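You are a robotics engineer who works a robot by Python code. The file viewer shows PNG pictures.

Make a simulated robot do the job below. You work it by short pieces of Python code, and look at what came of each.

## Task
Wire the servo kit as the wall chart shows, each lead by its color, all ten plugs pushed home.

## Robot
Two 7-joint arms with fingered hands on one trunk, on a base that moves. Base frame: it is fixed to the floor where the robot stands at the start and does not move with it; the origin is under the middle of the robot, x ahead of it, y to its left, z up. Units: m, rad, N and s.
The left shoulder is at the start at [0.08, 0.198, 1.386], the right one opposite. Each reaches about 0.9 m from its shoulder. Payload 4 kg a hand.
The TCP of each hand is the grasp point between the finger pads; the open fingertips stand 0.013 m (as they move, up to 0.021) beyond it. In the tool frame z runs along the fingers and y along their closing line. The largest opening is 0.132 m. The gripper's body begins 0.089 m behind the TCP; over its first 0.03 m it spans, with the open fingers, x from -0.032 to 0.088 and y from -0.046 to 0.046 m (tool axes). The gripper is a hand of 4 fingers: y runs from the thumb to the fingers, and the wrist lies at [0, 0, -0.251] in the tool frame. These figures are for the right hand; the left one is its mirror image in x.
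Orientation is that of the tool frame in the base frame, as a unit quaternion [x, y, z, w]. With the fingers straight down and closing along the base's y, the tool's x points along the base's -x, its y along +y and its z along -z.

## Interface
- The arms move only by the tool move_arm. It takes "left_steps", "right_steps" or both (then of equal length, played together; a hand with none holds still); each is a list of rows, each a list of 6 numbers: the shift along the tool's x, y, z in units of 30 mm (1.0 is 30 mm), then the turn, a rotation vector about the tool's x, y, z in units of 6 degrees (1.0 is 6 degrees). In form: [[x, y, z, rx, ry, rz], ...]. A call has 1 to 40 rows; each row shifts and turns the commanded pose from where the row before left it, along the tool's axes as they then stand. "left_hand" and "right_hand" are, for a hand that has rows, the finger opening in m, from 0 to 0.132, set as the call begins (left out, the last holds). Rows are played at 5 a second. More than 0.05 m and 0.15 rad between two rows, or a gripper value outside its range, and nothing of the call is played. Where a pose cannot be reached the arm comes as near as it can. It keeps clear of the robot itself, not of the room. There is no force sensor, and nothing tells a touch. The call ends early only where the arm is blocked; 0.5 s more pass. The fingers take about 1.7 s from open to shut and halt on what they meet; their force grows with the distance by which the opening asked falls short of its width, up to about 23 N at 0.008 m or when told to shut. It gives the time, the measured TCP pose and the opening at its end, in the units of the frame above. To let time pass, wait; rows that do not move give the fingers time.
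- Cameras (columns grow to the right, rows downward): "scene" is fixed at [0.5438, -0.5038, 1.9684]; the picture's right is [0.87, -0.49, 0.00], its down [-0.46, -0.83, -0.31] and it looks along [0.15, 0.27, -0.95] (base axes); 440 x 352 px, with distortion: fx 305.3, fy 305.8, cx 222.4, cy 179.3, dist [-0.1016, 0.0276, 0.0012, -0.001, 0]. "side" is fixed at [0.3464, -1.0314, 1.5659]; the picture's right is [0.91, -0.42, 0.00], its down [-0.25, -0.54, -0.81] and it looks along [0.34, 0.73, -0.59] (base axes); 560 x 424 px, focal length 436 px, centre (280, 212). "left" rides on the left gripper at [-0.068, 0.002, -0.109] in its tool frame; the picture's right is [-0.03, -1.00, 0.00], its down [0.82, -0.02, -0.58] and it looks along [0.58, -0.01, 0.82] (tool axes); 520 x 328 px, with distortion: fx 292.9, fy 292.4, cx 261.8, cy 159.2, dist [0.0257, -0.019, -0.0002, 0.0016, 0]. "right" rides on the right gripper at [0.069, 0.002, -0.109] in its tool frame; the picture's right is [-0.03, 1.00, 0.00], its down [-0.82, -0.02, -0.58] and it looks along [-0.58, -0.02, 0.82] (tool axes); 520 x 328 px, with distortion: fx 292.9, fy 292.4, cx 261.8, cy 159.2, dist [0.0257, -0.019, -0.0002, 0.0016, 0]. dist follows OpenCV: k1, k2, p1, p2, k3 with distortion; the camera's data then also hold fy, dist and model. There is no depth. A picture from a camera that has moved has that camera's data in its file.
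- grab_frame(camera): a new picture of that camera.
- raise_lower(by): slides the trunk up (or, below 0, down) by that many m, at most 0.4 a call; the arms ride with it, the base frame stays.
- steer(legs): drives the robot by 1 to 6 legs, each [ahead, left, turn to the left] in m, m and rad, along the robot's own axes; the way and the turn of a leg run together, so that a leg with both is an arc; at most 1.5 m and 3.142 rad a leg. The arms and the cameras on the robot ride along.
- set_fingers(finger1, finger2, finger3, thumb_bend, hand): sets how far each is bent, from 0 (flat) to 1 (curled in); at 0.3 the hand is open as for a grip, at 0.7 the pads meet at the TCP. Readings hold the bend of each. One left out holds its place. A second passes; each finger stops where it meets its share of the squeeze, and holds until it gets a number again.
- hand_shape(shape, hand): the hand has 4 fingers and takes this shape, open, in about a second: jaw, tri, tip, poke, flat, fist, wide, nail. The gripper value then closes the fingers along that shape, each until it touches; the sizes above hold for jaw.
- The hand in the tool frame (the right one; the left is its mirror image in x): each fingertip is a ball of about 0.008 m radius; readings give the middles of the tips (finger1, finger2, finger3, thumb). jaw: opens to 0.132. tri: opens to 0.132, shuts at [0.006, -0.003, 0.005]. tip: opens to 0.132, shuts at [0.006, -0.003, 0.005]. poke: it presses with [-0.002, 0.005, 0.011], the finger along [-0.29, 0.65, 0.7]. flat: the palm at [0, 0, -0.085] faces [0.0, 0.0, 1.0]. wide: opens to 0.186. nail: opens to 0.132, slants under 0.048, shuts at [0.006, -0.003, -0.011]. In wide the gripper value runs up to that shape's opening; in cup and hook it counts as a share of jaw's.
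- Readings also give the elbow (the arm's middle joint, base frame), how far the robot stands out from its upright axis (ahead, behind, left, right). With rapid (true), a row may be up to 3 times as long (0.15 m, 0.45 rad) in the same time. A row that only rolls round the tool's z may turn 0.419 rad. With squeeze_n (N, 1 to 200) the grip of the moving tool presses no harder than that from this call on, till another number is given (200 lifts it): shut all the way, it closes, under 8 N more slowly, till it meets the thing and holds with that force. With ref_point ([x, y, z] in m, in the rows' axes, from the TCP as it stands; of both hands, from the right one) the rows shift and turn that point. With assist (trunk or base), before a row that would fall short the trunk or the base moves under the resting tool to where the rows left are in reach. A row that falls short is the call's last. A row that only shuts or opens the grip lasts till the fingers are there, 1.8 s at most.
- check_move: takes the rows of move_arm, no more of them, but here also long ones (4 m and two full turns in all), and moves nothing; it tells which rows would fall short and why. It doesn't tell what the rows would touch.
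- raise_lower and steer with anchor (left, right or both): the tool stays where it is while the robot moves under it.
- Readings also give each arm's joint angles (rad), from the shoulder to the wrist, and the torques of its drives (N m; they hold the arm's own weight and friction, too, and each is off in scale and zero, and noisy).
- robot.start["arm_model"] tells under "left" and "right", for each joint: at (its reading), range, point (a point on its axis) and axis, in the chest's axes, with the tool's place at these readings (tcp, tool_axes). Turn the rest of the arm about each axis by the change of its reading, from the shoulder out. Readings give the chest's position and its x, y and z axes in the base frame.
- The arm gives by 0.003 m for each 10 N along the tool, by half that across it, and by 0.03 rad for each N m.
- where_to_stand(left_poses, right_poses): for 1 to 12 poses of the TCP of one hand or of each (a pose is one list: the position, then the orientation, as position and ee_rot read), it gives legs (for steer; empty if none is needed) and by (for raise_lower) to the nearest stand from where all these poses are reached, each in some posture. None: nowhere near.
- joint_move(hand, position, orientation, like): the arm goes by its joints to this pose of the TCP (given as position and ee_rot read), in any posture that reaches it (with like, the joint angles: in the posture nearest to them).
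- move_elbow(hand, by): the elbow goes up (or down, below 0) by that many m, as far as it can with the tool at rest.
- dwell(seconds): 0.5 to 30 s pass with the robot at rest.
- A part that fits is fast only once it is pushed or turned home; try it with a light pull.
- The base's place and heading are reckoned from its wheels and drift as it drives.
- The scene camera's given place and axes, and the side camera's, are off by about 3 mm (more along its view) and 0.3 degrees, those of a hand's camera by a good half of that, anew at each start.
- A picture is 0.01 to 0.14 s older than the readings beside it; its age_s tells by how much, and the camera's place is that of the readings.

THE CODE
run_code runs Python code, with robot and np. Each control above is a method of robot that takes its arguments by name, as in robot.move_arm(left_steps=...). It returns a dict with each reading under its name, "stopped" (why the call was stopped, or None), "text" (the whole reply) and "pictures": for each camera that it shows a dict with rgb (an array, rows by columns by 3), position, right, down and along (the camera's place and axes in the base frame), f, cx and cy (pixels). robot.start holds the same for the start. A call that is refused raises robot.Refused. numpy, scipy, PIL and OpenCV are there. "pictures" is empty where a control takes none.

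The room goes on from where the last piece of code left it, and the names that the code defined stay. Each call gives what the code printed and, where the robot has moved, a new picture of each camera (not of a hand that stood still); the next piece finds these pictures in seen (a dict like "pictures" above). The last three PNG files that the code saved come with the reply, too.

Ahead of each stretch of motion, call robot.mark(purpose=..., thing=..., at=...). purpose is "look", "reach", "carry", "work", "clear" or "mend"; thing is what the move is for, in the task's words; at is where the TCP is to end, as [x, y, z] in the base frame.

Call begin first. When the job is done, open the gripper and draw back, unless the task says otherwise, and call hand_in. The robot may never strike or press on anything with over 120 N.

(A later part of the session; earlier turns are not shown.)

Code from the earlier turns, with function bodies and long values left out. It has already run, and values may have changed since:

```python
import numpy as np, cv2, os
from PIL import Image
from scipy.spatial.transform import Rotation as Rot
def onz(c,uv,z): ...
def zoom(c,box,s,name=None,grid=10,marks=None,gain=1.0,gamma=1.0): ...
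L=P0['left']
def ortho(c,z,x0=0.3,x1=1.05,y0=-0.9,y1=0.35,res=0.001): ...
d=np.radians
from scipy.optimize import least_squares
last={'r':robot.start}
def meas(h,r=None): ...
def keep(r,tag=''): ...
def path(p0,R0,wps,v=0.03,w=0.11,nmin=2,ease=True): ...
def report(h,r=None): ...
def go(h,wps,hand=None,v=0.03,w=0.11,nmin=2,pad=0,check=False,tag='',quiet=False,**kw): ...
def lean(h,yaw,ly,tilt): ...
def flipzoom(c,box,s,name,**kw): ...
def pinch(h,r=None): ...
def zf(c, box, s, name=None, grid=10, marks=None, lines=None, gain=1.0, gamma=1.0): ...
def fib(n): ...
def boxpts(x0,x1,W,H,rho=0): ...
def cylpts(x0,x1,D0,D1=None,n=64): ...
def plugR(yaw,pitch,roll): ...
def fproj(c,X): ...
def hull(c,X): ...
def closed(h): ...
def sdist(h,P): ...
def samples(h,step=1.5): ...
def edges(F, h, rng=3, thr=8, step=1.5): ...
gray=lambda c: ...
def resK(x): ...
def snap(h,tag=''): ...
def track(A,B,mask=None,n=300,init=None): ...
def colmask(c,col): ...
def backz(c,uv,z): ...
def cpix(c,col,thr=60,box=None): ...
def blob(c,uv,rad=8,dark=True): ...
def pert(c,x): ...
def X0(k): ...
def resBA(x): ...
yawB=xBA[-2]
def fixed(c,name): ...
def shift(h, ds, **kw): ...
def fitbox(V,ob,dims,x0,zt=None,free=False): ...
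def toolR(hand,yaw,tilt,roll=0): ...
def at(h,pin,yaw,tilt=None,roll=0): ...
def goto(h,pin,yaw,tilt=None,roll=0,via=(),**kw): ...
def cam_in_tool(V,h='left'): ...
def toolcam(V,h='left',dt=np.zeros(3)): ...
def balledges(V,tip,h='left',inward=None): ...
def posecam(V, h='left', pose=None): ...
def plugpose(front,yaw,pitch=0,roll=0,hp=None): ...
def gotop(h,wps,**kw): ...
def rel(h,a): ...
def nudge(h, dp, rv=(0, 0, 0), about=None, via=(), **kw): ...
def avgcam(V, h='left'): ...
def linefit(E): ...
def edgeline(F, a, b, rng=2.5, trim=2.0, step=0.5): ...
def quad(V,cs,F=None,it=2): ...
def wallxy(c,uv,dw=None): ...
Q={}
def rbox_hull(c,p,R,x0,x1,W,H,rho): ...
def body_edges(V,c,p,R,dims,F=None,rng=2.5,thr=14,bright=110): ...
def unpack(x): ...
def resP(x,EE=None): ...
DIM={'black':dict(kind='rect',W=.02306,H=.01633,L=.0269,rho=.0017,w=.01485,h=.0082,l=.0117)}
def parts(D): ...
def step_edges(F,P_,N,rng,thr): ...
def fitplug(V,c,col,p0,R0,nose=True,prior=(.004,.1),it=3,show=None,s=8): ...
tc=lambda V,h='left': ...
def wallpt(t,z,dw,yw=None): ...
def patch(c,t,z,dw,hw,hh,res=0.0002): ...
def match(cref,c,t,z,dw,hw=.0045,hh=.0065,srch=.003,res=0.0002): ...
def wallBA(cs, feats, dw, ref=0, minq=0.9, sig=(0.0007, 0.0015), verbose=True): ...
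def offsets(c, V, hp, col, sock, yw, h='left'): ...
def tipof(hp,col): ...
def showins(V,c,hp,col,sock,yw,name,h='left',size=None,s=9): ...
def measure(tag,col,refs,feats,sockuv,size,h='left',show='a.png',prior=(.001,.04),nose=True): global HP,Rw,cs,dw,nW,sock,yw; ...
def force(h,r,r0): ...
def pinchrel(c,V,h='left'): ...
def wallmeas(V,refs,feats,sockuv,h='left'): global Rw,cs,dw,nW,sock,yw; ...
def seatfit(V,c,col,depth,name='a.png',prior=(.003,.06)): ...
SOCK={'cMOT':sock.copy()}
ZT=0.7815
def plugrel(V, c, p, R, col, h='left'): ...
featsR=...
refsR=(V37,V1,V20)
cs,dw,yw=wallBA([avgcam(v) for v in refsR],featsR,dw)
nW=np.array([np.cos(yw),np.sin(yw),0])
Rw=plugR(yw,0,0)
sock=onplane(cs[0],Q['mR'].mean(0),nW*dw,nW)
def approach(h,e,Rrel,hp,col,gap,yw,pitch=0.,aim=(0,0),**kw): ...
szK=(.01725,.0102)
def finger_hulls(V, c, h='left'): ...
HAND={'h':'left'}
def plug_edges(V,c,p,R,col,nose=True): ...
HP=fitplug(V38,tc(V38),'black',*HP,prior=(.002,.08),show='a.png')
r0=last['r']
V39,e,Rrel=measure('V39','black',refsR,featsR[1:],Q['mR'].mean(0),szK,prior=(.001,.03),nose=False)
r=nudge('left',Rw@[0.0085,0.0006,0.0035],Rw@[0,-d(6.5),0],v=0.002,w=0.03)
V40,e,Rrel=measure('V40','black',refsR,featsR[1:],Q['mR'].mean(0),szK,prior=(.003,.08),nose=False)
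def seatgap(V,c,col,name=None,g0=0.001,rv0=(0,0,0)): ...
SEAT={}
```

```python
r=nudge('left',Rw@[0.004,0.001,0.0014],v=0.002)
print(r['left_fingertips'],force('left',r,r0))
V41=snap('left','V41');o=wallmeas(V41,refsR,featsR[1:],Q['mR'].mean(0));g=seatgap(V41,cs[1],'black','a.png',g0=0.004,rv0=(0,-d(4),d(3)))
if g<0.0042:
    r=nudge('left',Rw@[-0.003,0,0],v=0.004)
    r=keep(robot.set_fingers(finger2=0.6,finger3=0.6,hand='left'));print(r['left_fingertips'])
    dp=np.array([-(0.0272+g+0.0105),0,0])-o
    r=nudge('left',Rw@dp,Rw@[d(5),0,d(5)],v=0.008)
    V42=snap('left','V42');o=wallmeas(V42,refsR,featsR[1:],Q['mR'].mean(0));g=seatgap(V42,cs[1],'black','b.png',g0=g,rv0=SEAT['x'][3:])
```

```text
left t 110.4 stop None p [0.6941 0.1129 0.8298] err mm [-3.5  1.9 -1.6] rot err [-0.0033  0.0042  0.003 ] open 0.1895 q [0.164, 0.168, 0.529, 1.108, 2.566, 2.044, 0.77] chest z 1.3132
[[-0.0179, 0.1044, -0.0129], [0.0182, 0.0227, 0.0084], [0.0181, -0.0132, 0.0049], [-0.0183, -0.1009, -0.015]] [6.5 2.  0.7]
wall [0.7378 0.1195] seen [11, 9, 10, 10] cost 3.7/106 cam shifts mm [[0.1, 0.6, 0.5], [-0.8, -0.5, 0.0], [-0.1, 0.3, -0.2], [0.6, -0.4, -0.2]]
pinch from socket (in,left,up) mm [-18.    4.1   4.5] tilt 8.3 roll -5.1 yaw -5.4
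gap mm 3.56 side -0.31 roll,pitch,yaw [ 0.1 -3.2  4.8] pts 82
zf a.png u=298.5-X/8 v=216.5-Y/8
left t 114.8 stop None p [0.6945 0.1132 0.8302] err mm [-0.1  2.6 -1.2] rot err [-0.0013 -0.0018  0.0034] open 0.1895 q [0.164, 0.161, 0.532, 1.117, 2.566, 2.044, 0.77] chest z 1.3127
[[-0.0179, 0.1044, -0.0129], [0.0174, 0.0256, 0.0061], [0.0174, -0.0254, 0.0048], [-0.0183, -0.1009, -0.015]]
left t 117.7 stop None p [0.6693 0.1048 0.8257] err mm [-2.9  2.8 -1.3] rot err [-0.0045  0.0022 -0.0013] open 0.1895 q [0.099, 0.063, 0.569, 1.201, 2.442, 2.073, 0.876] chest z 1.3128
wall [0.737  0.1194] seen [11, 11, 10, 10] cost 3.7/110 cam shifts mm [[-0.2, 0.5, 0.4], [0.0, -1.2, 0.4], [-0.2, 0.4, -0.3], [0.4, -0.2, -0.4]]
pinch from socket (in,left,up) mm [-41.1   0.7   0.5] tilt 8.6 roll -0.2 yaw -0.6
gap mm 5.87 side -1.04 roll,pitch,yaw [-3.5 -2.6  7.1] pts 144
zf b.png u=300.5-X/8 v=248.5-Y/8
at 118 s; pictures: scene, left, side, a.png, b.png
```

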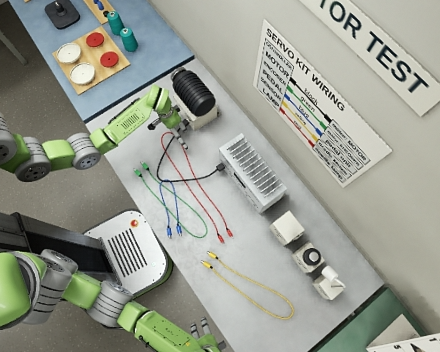

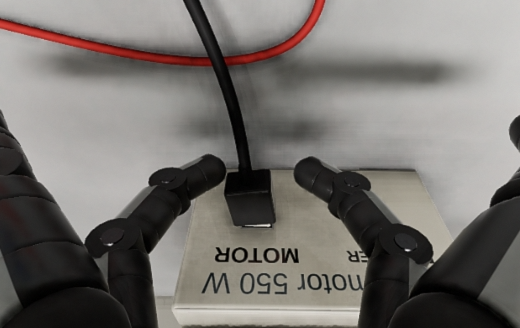

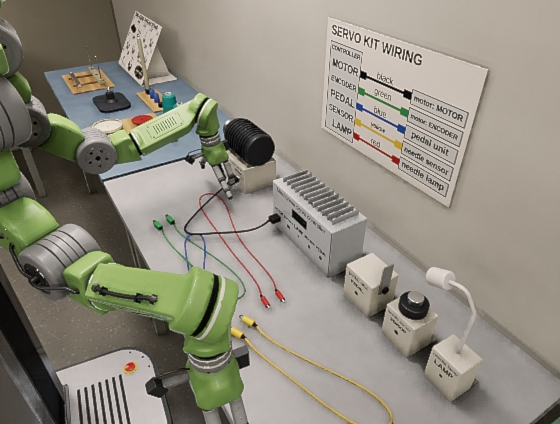

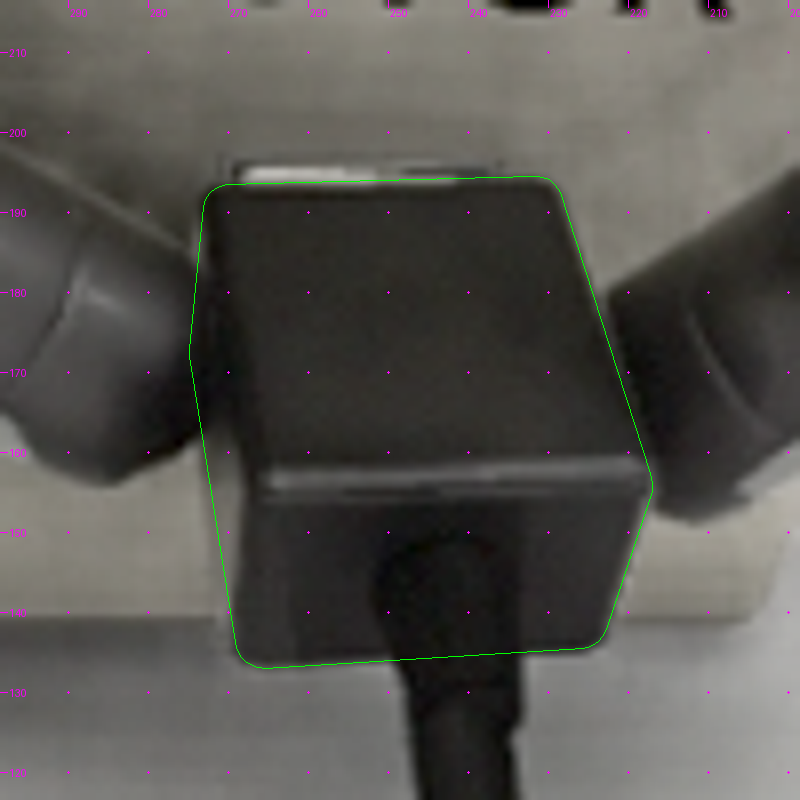

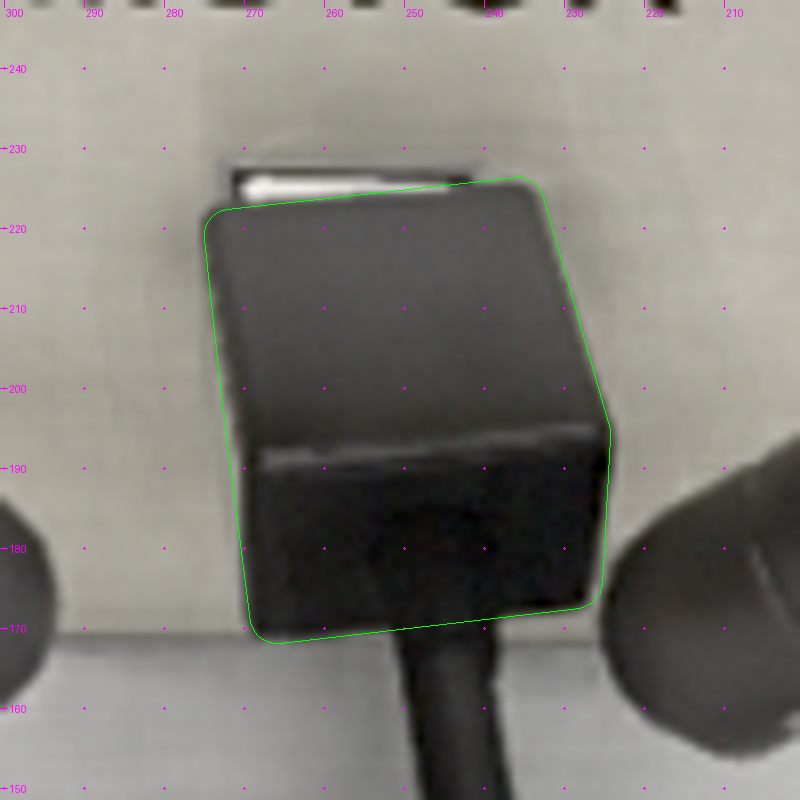

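```python
r=nudge('left',Rw@[-0.002,-0.0062,-0.0015],v=0.006)
r0=last['r']
r=keep(robot.set_fingers(finger2=0.681,finger3=0.681,hand='left'));print(r['left_fingertips'])
r=nudge('left',Rw@[0.0145,0.0062,0.0012],via=[Rw@[0.003,0.0035,0.0008]],v=0.0025);print(r['left_fingertips'],force('left',r,r0))
V43=snap('left','V43');o=wallmeas(V43,refsR,featsR[1:],Q['mR'].mean(0));g=seatgap(V43,cs[1],'black','a.png',g0=0.001)
```

```text
left t 118.6 stop None p [0.6696 0.0965 0.8264] err mm [-1.3  0.9  0.9] rot err [-0.0045  0.0022 -0.0013] open 0.1895 q [0.084, 0.058, 0.567, 1.206, 2.44, 2.072, 0.894] chest z 1.3128
[[-0.0179, 0.1044, -0.0129], [0.0182, 0.0115, 0.0049], [0.0174, -0.0094, 0.0054], [-0.0183, -0.1009, -0.015]]
left t 122.1 stop None p [0.6758 0.1059 0.8248] err mm [-8.8  2.5 -1.9] rot err [-0.0013  0.0084  0.005 ] open 0.1895 q [0.098, 0.103, 0.546, 1.166, 2.443, 2.058, 0.894] chest z 1.3132
[[-0.0179, 0.1044, -0.0129], [0.018, 0.0131, 0.0059], [0.0174, -0.0094, 0.0054], [-0.0183, -0.1009, -0.015]] [18.2 -2.  -1.3]
wall [0.7372 0.1194] seen [11, 9, 10, 10] cost 3.4/106 cam shifts mm [[-0.1, 0.5, 0.6], [-0.3, -1.0, -0.2], [-0.1, 0.4, -0.1], [0.5, -0.2, -0.2]]
pinch from socket (in,left,up) mm [-35.8   1.4  -1.5] tilt 8.2 roll 0.1 yaw -0.1
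gap mm 1.58 side -0.02 roll,pitch,yaw [-0.3 -3.6  1.2] pts 106
zf a.png u=303.5-X/8 v=250.5-Y/8
at 122 s; pictures: scene, left, side, a.png
```

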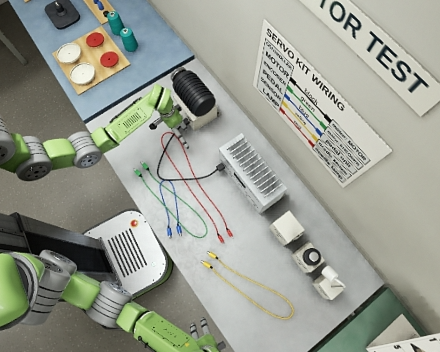

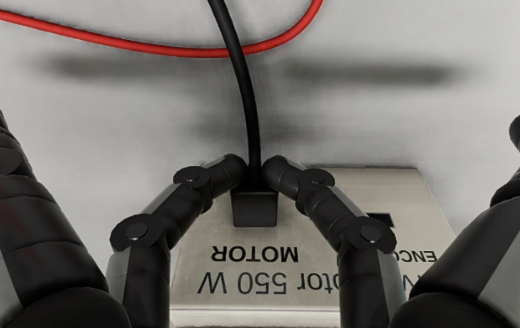

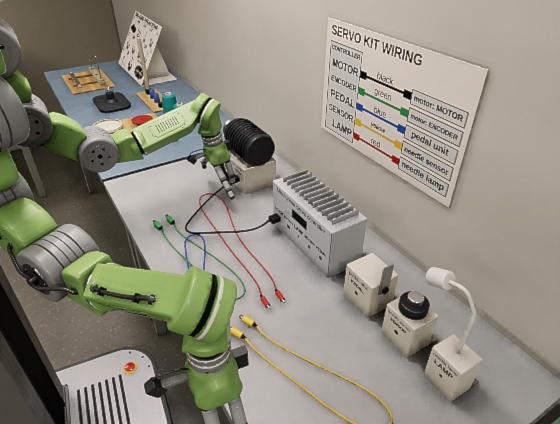

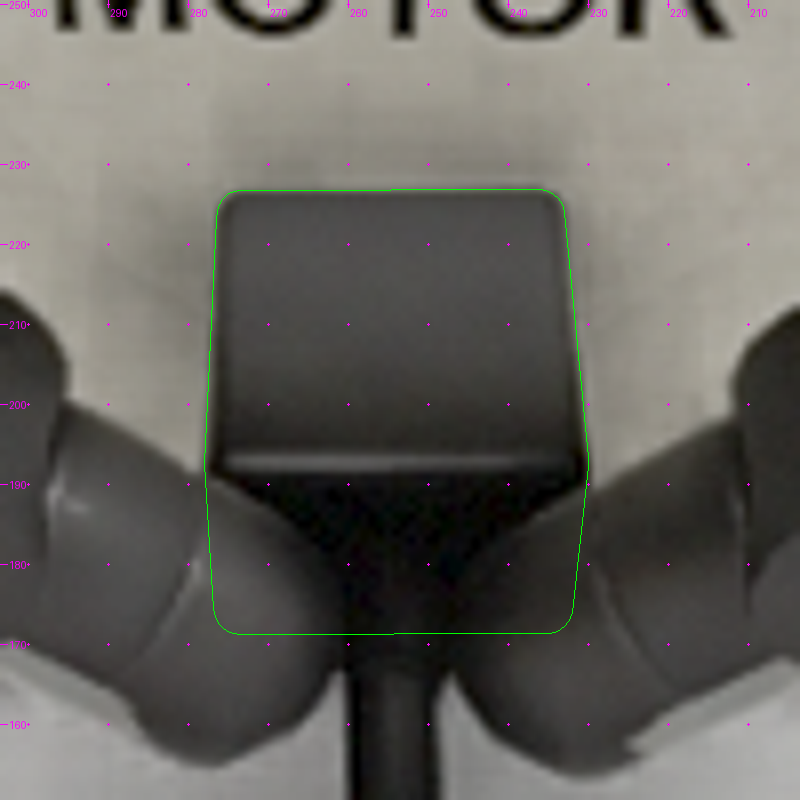

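```python
r=nudge('left',Rw@[0.001,0.0003,0.0023],v=0.002);print(r['left_fingertips'],force('left',r,r0))
V44=snap('left','V44');o=wallmeas(V44,refsR,featsR[1:],Q['mR'].mean(0));g=seatgap(V44,cs[1],'black','a.png',g0=0.001)
```

```text
left t 122.9 stop None p [0.6761 0.1039 0.8258] err mm [-9.4  0.  -3.2] rot err [-0.0011  0.0104  0.001 ] open 0.1895 q [0.099, 0.106, 0.548, 1.161, 2.442, 2.065, 0.887] chest z 1.3116
[[-0.0179, 0.1044, -0.0129], [0.0181, 0.0115, 0.0059], [0.018, -0.0098, 0.0048], [-0.0183, -0.1009, -0.015]] [17.3  0.4  1.1]
wall [0.7371 0.119 ] seen [11, 9, 10, 10] cost 2.4/106 cam shifts mm [[0.0, 0.3, 0.6], [-0.6, -0.1, 0.0], [0.0, 0.2, -0.2], [0.5, -0.3, -0.3]]
pinch from socket (in,left,up) mm [-35.4   1.1  -0.2] tilt 8.1 roll 0.1 yaw -0.3
gap mm 0.71 side -0.02 roll,pitch,yaw [ 0.2 -1.5  0.5] pts 101
zf a.png u=304.5-X/8 v=249.5-Y/8
at 123 s; pictures: scene, side, a.png
```

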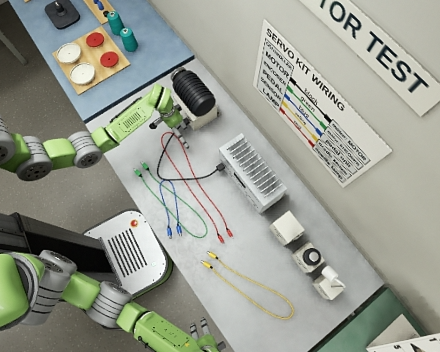

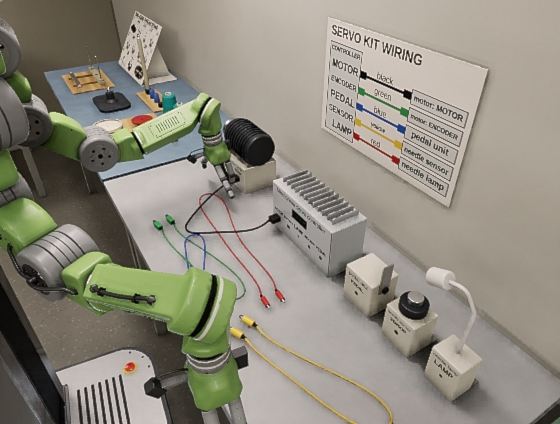

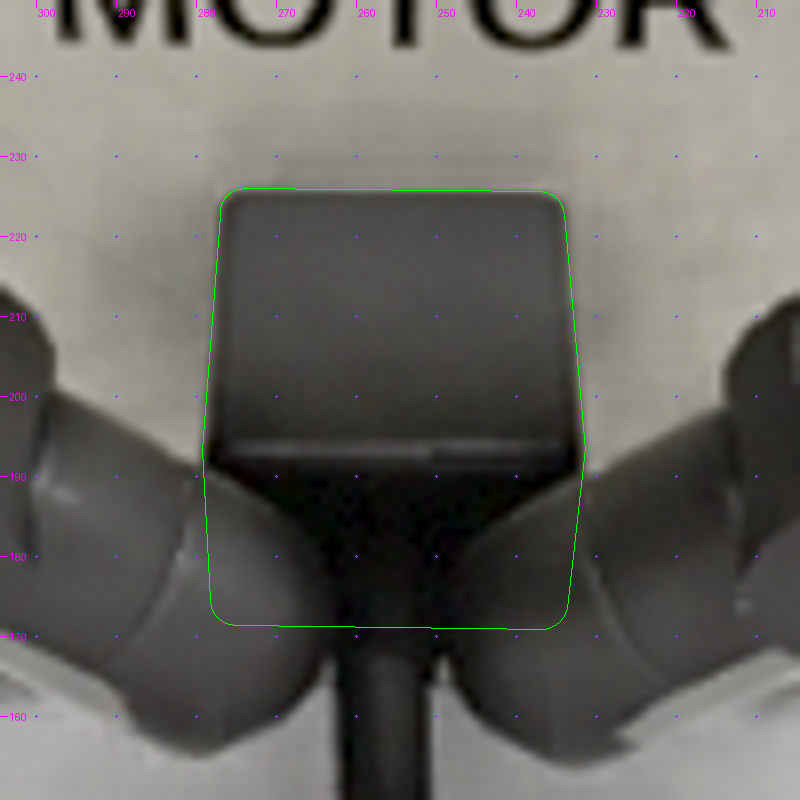

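```python
r=nudge('left',Rw@[0.0015,0,0.001],v=0.002);print(force('left',r,r0))
V45=snap('left','V45')
r=nudge('left',Rw@[-0.0095,0,-0.0015],v=0.004);print(force('left',r,r0))
robot.mark(purpose='work',thing='light pull on the black plug in motor MOTOR',at=[float(v) for v in meas('left')[0]-0.003*nW])
r=keep(robot.set_fingers(finger2=0.70,finger3=0.70,hand='left'));print(r['left_fingertips'])
r=nudge('left',Rw@[-0.0035,0,0],v=0.002);print(r['left_fingertips'],force('left',r,r0))
V46=snap('left','V46')
o=wallmeas(V45,refsR,featsR[1:],Q['mR'].mean(0));g=seatgap(V45,cs[1],'black',None,g0=0.001)
o=wallmeas(V46,refsR,featsR[1:],Q['mR'].mean(0));g=seatgap(V46,cs[1],'black','a.png',g0=0.001)
```

```text
left t 123.5 stop None p [0.6763 0.1028 0.8265] err mm [-10.7  -1.2  -3.5] rot err [-0.0037  0.0142  0.0049] open 0.1895 q [0.096, 0.112, 0.548, 1.155, 2.442, 2.07, 0.888] chest z 1.3127
[20.2  3.4  1.1]
left t 125.0 stop None p [0.6741 0.1058 0.8282] err mm [-3.5  2.9 -0.3] rot err [0.0011 0.0004 0.0052] open 0.1895 q [0.096, 0.084, 0.56, 1.187, 2.436, 2.07, 0.887] chest z 1.3117
[ 2.1 -1.3  1.2]
[[-0.0179, 0.1044, -0.0129], [0.0177, 0.0104, 0.0076], [0.0178, -0.0102, 0.0065], [-0.0183, -0.1009, -0.015]]
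left t 126.5 stop None p [0.6746 0.1049 0.8274] err mm [ 0.5  2.4 -1.1] rot err [-0.0005 -0.0017  0.0011] open 0.1895 q [0.096, 0.073, 0.567, 1.197, 2.435, 2.072, 0.883] chest z 1.3115
[[-0.0179, 0.1044, -0.0129], [0.0177, 0.0104, 0.0076], [0.0179, -0.0092, 0.0054], [-0.0183, -0.1009, -0.015]] [-4.1  1.   0.3]
wall [0.7369 0.1193] seen [11, 9, 10, 10] cost 2.5/106 cam shifts mm [[-0.1, 0.3, 0.7], [-0.3, -0.4, -0.4], [-0.1, 0.3, -0.0], [0.5, -0.2, -0.1]]
pinch from socket (in,left,up) mm [-35.1  -1.2   0.3] tilt 7.9 roll -0.0 yaw -0.2
gap mm 0.20 side 0.03 roll,pitch,yaw [-0.5  0.7  0.1] pts 102
wall [0.7371 0.1197] seen [11, 9, 10, 10] cost 3.8/106 cam shifts mm [[-0.1, 0.5, 0.4], [-0.1, -1.1, 0.2], [-0.2, 0.4, -0.3], [0.4, -0.2, -0.3]]
pinch from socket (in,left,up) mm [-37.2   0.1   2.7] tilt 8.8 roll 0.2 yaw -0.4
gap mm 0.02 side 0.06 roll,pitch,yaw [-1.   0.7  0.6] pts 97
zf a.png u=306.5-X/8 v=248.5-Y/8
at 126 s; pictures: scene, side, a.png
```

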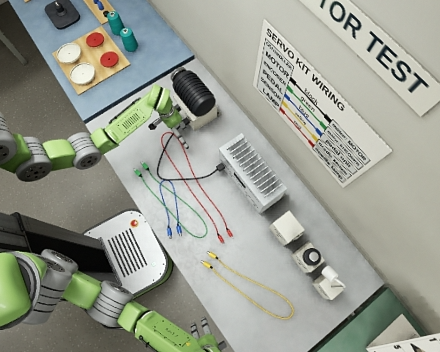

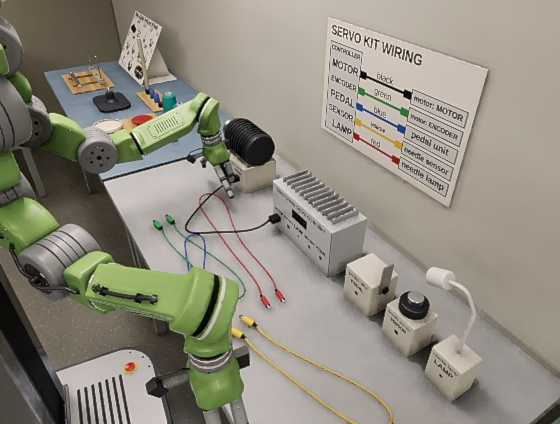

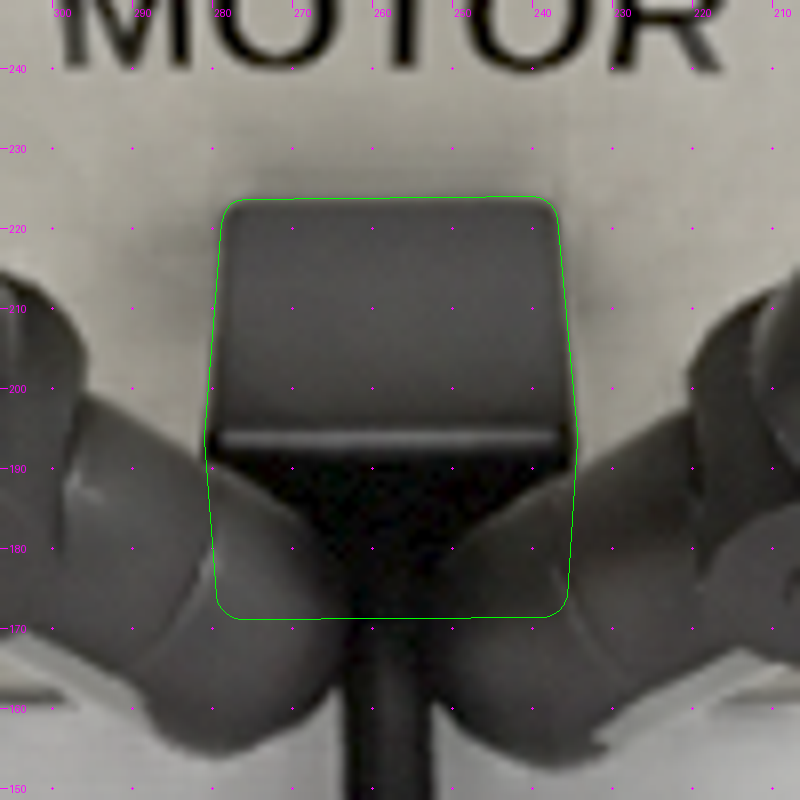

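```python
SOCK['mR']=sock.copy()
def avgframes(name,n=6):
    fs=[robot.grab_frame(camera=name)['pictures'][name] for _ in range(n)];v=fixed(fs[0],name);v['rgb']=np.mean([f_['rgb'].astype(float) for f_ in fs],0).round().astype(np.uint8);return v
Sx=avgframes('side');Cx=avgframes('scene')
zoom(Sx,(145,190,290,310),8,'a.png',gamma=.8);zoom(Cx,(125,125,235,245),9,'b.png',gamma=.8)
ortho(Cx,0.785,0.35,0.85,-0.45,0.25,0.0006).save('c.png')
```

```text
at 126 s; pictures: a.png, b.png, c.png
```

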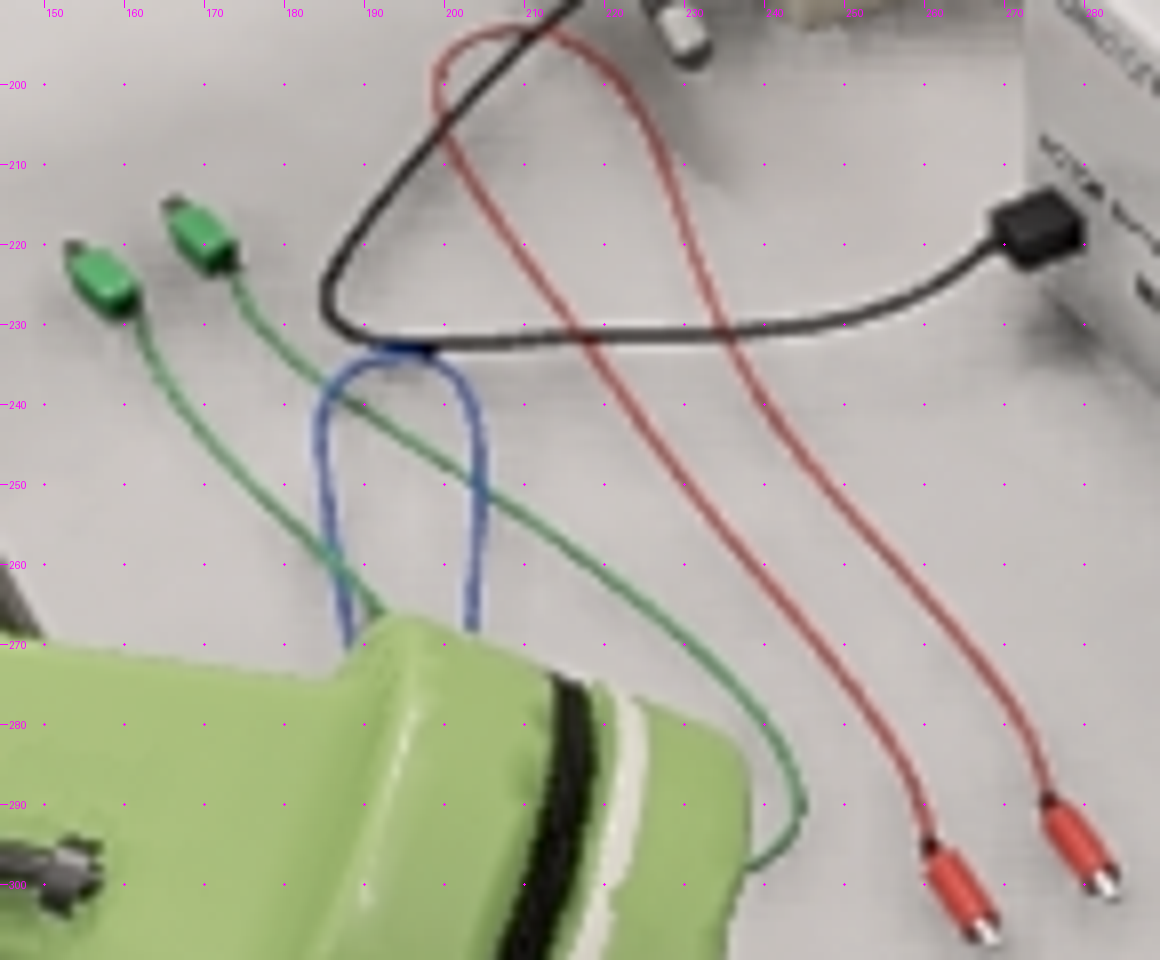

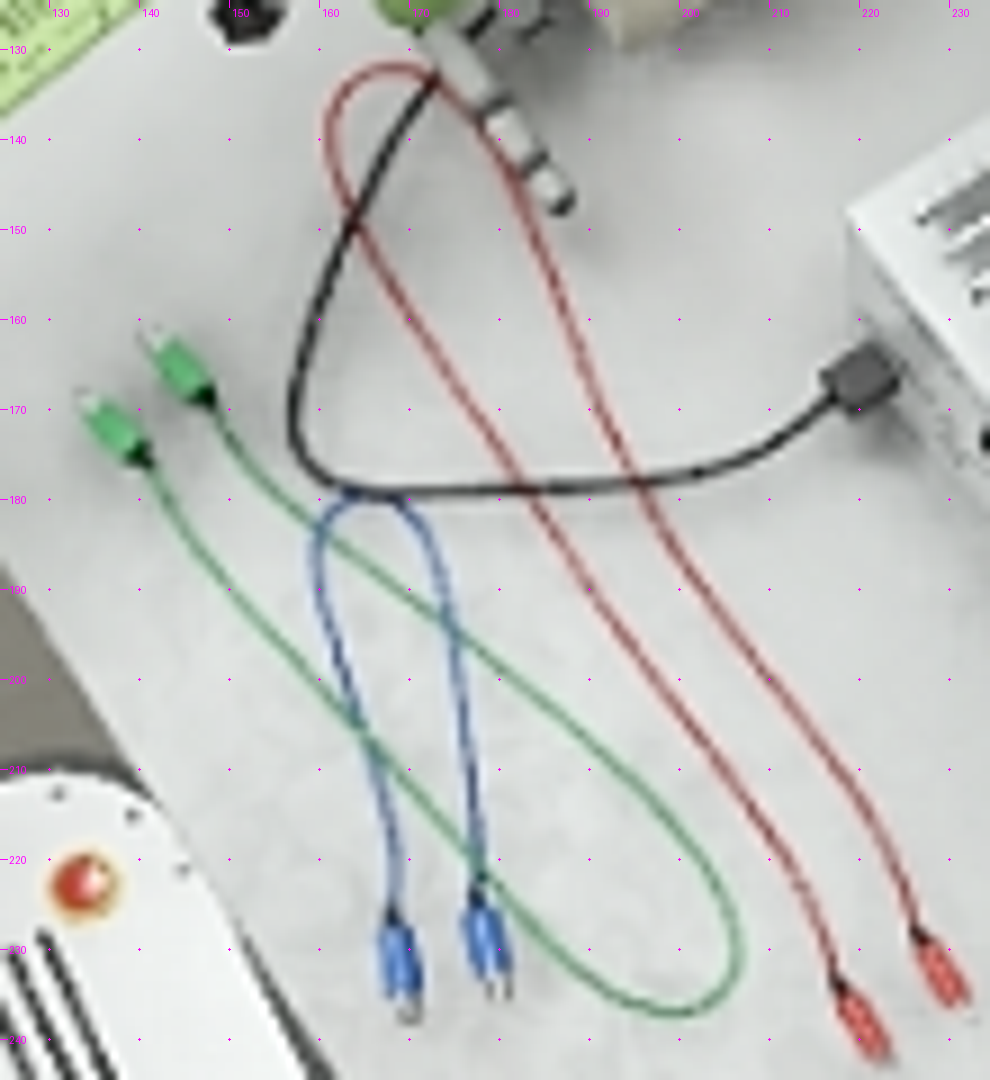

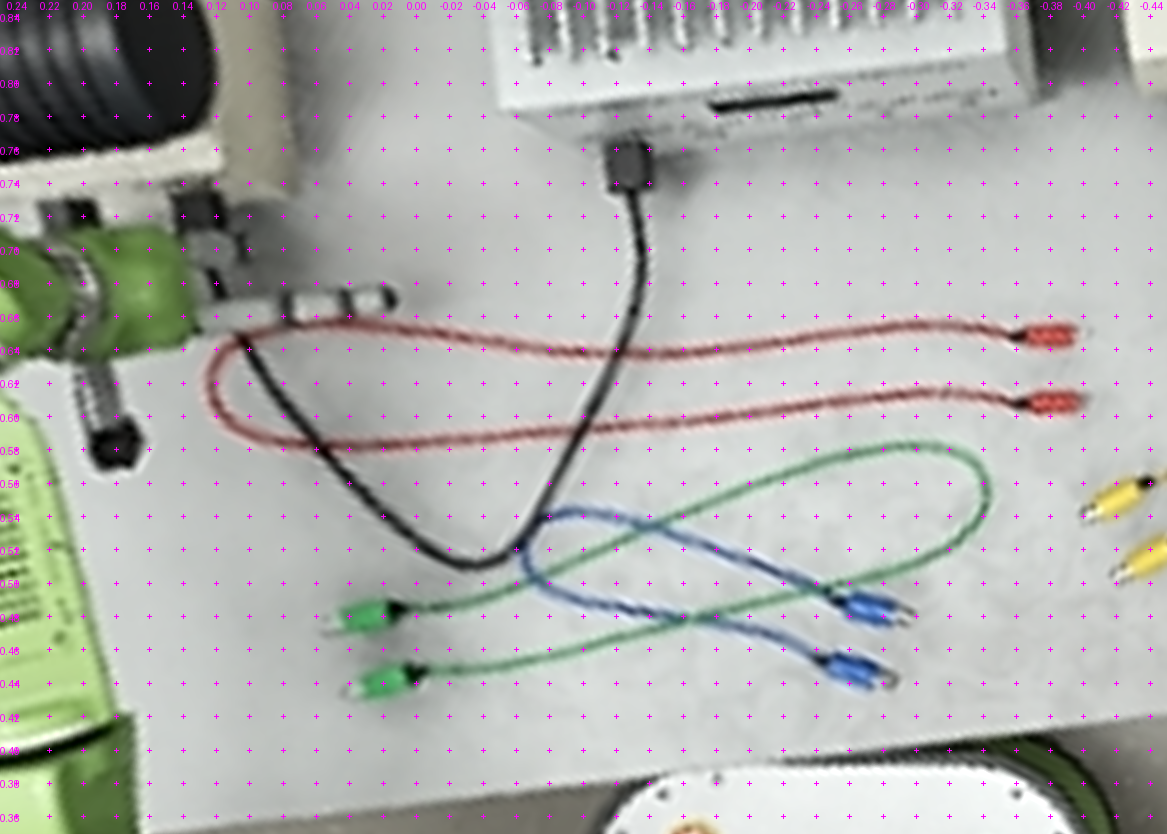

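```python
g2=onz(Sx,(169.5,219),0.789);g1=onz(Sx,(157.4,224.6),0.789);print(g2,g1,onz(Cx,(144.7,165.2),0.789),onz(Cx,(137.3,172.2),0.789))
gg=np.array([0.4795,0.024,0.789]);yg=d(103)
robot.mark(purpose='clear',thing='black plug in motor MOTOR',at=[float(v) for v in meas('left')[0]+[-0.02,0.0,0.04]])
r=keep(robot.set_fingers(finger2=0.622,finger3=0.622,hand='left'))
pn=pinch('left')
via=[at('left',pn+[-0.01,0,0.032],yawB+d(3),d(10)),at('left',[0.57,0.06,0.865],d(55),d(15))]
robot.mark(purpose='reach',thing='green lead, first plug',at=[float(v) for v in at('left',gg,yg,d(16))[0]])
goto('left',gg+[0.001,-0.004,0.034],yg,d(16),via=via,v=0.025,w=0.11,check=True)
```

```text
[0.4817 0.0311 0.789 ] [0.4436 0.0191 0.789 ] [0.4812 0.0301 0.789 ] [0.4416 0.0174 0.789 ]
19 rows every row is in reach
left fingertips at the last pose, as now bent (base frame): [[0.591, 0.005, 0.831], [0.501, 0.025, 0.822], [0.46, 0.015, 0.822], [0.391, -0.042, 0.832]]
at 127 s; pictures: scene, side
```

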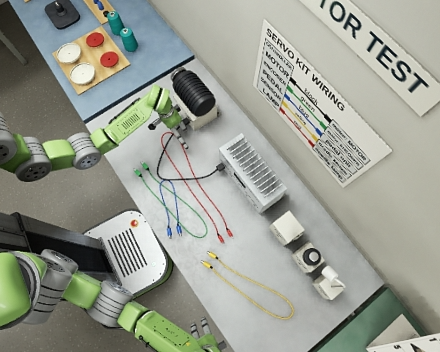

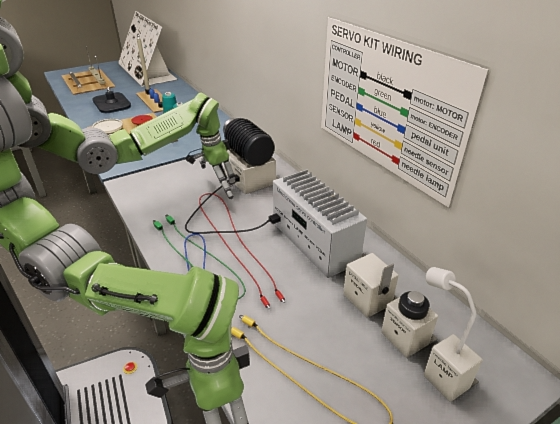

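```python
V47=snap('left','V47')
gg=np.array([0.4815,0.0305,0.789])
r=goto('left',gg+[0.001,-0.004,0.034],yg,d(16),via=via,v=0.025,w=0.11)
V48=snap('left','V48');zf(V48,(200,60,380,210),7,'a.png',gamma=.8)
o=wallmeas(V47,refsR,featsR[1:],Q['mR'].mean(0));g=seatgap(V47,cs[1],'black',None,g0=0.001)
```

```text
left t 131.6 stop None p [0.4878 0.0069 0.8234] err mm [-0.5 -0.2 -0.7] rot err [ 0.0037 -0.0007 -0.0012] open 0.1895 q [-0.358, -0.311, 0.595, 1.613, 1.658, 2.779, 2.402] chest z 1.3126
pinch [0.4836 0.0251 0.8236]
zf a.png u=379.5-X/7 v=209.5-Y/7
wall [0.7369 0.1189] seen [11, 11, 10, 10] cost 2.8/110 cam shifts mm [[0.0, 0.2, 0.7], [-0.5, -0.2, -0.3], [-0.0, 0.2, -0.1], [0.5, -0.2, -0.2]]
pinch from socket (in,left,up) mm [-39.1   0.6   1.3] tilt 8.7 roll 0.2 yaw -0.3
gap mm 0.94 side 0.08 roll,pitch,yaw [-0.6 -0.7  0.8] pts 167
at 132 s; pictures: scene, left, side, a.png
```

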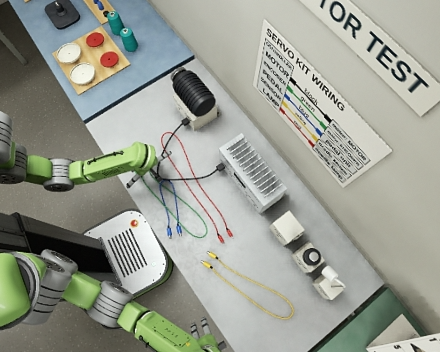

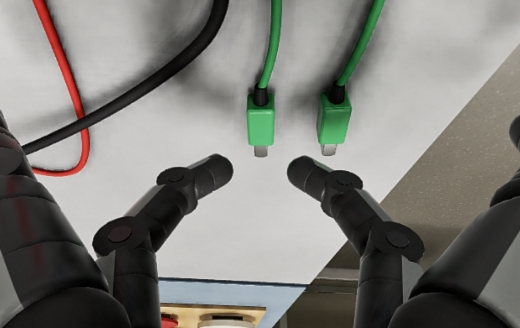

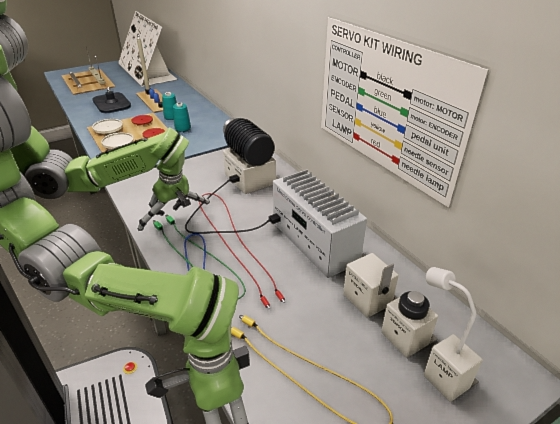

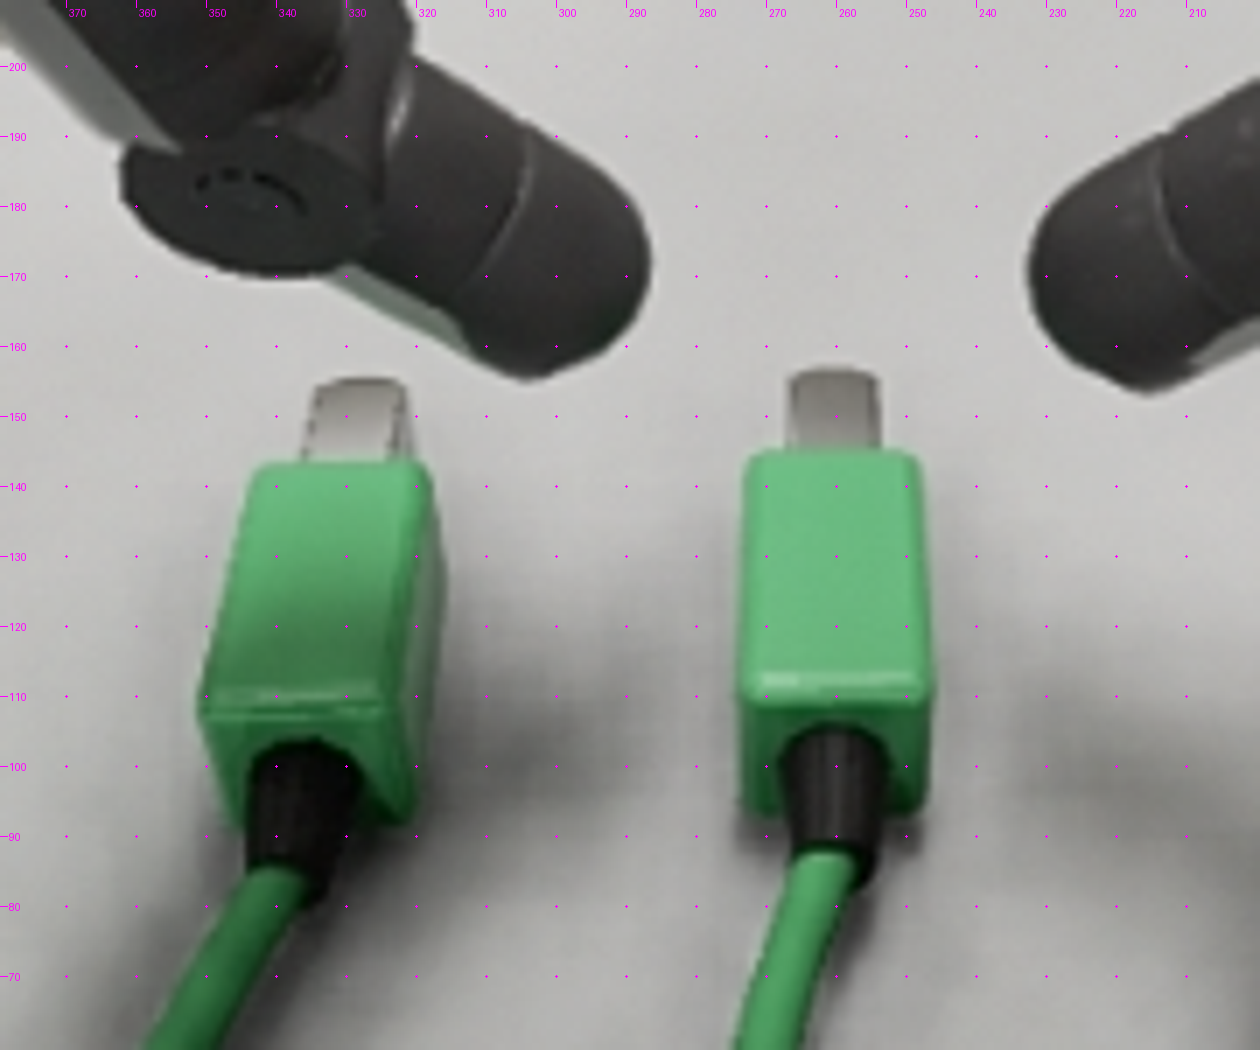

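```python
def frontedge(V,refs,feats,suv,col,half=0.007):
    wallmeas(V,refs,feats,suv,HAND['h']);c=cs[1];D=DIM[col];z=sock[2]+D['H']/2-0.3*D['rho']
    a,b=fproj(c,[sock+Rw@[-0.3*D['rho']-.0005,s_*half,D['H']/2-0.3*D['rho']] for s_ in(1,-1)])
    E=edgeline(gray(V) if col=='black' else colF(V,col),a,b,rng=2.5,trim=0);X=backz(c,E,z);g=np.median((sock-X)@nW)-0.3*D['rho'];print('front edge gap mm %.2f'%(1e3*g));return g
for V in (V45,V46,V47): frontedge(V,refsR,featsR[1:],Q['mR'].mean(0),'black')
zf(V40,(365,180,425,220),10,'b.png')
Q['mL40']=quad(V40,[(408,205.7),(381,205.5),(376.5,192),(402,192.3)]);A40=avgcam(V40)
w=np.array([wallxy(A40,u,0.737) for u in Q['mL40']]);print(w,w.mean(0),'w,h',w[[0,3],0].mean()-w[[1,2],0].mean(),w[[0,1],1].mean()-w[[2,3],1].mean())
A48=avgcam(V48)
a=fitbox(A48,{(0,1,1):(273,145),(0,-1,1):(248,145),(1,1,1):(274.3,110),(1,-1,1):(245.7,110.5),(1,1,-1):(273.3,92.7),(1,-1,-1):(247,92.7)},np.array([.015,.015,.028]),[.48,.044,.789,d(103),0,0],ZT,True)
b=fitbox(A48,{(0,1,1):(343,143.3),(0,-1,1):(318.5,143.8),(0,-1,-1):(315.5,127),(1,1,1):(351.5,107.5),(1,-1,1):(324,108.3),(1,1,-1):(345.5,91),(1,-1,-1):(320,91.5)},np.array([.015,.015,.028]),[.44,.034,.789,d(103),0,0],ZT,True)
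zoom(L,(280,0,360,70),12,'a.png')
```

```text
wall [0.7369 0.1193] seen [11, 9, 10, 10] cost 2.4/106 cam shifts mm [[-0.1, 0.3, 0.8], [-0.3, -0.4, -0.4], [-0.1, 0.3, -0.0], [0.5, -0.2, -0.1]]
pinch from socket (in,left,up) mm [-35.1  -1.2   0.3] tilt 7.9 roll -0.0 yaw -0.2
front edge gap mm -0.10
wall [0.7371 0.1196] seen [11, 9, 10, 10] cost 3.9/106 cam shifts mm [[-0.1, 0.5, 0.4], [-0.1, -1.1, 0.1], [-0.2, 0.4, -0.3], [0.4, -0.2, -0.3]]
pinch from socket (in,left,up) mm [-37.2   0.1   2.7] tilt 8.8 roll 0.2 yaw -0.4
front edge gap mm -0.23
wall [0.7369 0.1189] seen [11, 11, 10, 10] cost 2.8/110 cam shifts mm [[0.0, 0.2, 0.7], [-0.5, -0.2, -0.3], [-0.0, 0.2, -0.1], [0.5, -0.2, -0.2]]
pinch from socket (in,left,up) mm [-39.1   0.6   1.3] tilt 8.7 roll 0.2 yaw -0.3
front edge gap mm -0.27
zf b.png u=424.5-X/10 v=219.5-Y/10
[[0.1007 0.8277]
 [0.0872 0.8278]
 [0.0873 0.8183]
 [0.1006 0.8184]] [0.094  0.8231] w,h 0.013377070259742177 0.00939411977985305
front [0.4801 0.0345 0.7906] ypr [104.7111  -3.7478  -0.4845] low z 0.7812 [0.0141 0.0149 0.0245] [ 0.1 -0.1 -0.1  0.1 -0.2  0.2  0.2 -0.2  0.1 -0.1 -0.1  0.1  0. ]
front [0.4428 0.0233 0.7911] ypr [106.0702  -5.272   -0.523 ] low z 0.7810 [0.0134 0.0146 0.0242] [ 0.   0.   0.1  0.1 -0.2 -0.1 -0.1  0.  -0.  -0.1  0.1 -0.1  0.   0.1  0. ]
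at 132 s; pictures: b.png, a.png
```

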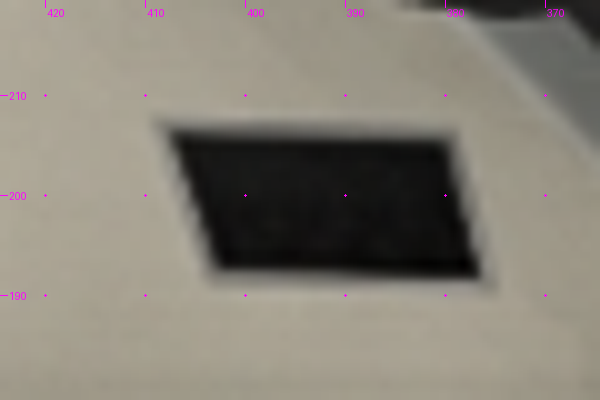

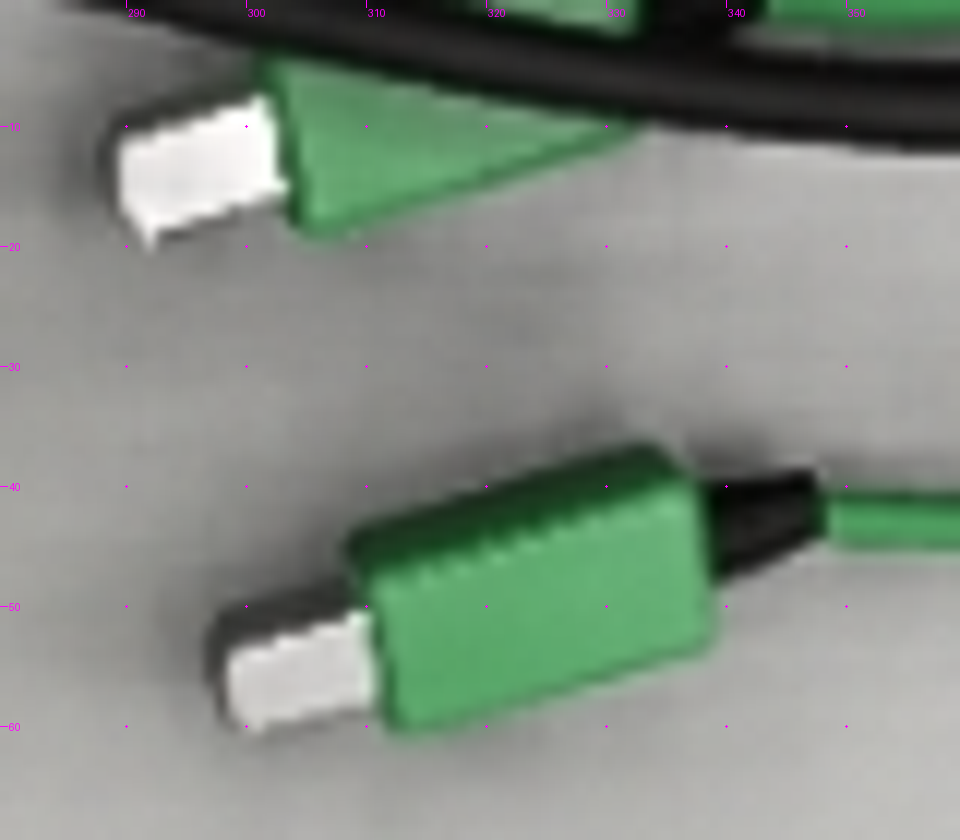

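```python
def colF(V,col):
    a=V['rgb'].astype(float);r_,g,b=a[...,0],a[...,1],a[...,2];s_=a.mean(2)+25
    return 150*{'green':g-0.5*(r_+b),'red':r_-0.5*(g+b),'blue':b-0.5*(r_+g),'yellow':0.5*(r_+g)-b}[col]/s_
ims=[]
for W_,H_ in [(.0155,.0194),(.0155,.0155),(.0194,.0155)]:
    DIM['green']=dict(kind='rect',W=W_,H=H_,L=.0272,rho=.0017,w=W_-.0083,h=H_-.0082,l=.01185)
    ln=[]
    for x in (a,b):
        p0=x[:3].copy()+[0,0.001,0];p0[2]=ZT+H_/2
        p,R=fitplug(V48,A48,'green',p0,plugR(x[3],0,0),nose=False,prior=(.003,.05),it=5);B,Nn=parts(DIM['green'])
        print(W_,H_,p,np.degrees(Rot.from_matrix(R).as_euler('ZYX')),'low',(p+B@R.T)[:,2].min())
        ln+=[(closed(hull(A48,p+B@R.T)),(0,0,255)),(closed(hull(A48,p+Nn@R.T)),(255,0,0))]
    ims.append(np.array(zf(V48,(240,80,360,165),5,None,lines=ln)))
Image.fromarray(np.hstack(ims)).save('a.png')
zf(V48,(305,80,360,165),12,'b.png',gamma=.8)
```

```text
plug fit: pts 137 0 rms px 0.26 change mm [ -3.26  12.68 -14.88] deg [-0.5  2.3 -0.2]
0.0155 0.0194 [0.4769 0.0482 0.7763] [104.5475   2.3271  -0.5229] low 0.7666489715104629
plug fit: pts 140 0 rms px 0.42 change mm [ -8.8   12.87 -15.77] deg [ 1.8 -3.2  0.3]
0.0155 0.0194 [0.434  0.0372 0.7754] [106.3019  -3.2193   1.8388] low 0.7641424326467549
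zf None u=359.5-X/5 v=164.5-Y/5
plug fit: pts 134 0 rms px 0.44 change mm [-2.61  9.77 -6.77] deg [ -0.4 -11.   -0.1]
0.0155 0.0155 [0.4775 0.0453 0.7825] [104.6905 -10.9648  -0.3789] low 0.7699778786338731
plug fit: pts 138 0 rms px 0.50 change mm [-5.56  7.5  -6.76] deg [ 2.  -3.4  1.6]
0.0155 0.0155 [0.4372 0.0318 0.7825] [107.587   -3.4736   1.9631] low 0.7730217872534403
zf None u=359.5-X/5 v=164.5-Y/5
plug fit: pts 38 0 rms px 0.48 change mm [-0.54  2.49 -1.63] deg [-0.2  1.9  0.7]
0.0194 0.0155 [0.4796 0.038  0.7876] [105.3721   1.8512  -0.1588] low 0.779915205271494
plug fit: pts 90 0 rms px 0.30 change mm [-0.41  3.87 -2.78] deg [0.2 1.6 1.9]
0.0194 0.0155 [0.4424 0.0282 0.7865] [107.9877   1.6388   0.2251] low 0.7787499113600019
zf None u=359.5-X/5 v=164.5-Y/5
zf b.png u=359.5-X/12 v=164.5-Y/12
at 132 s; pictures: a.png, b.png
```

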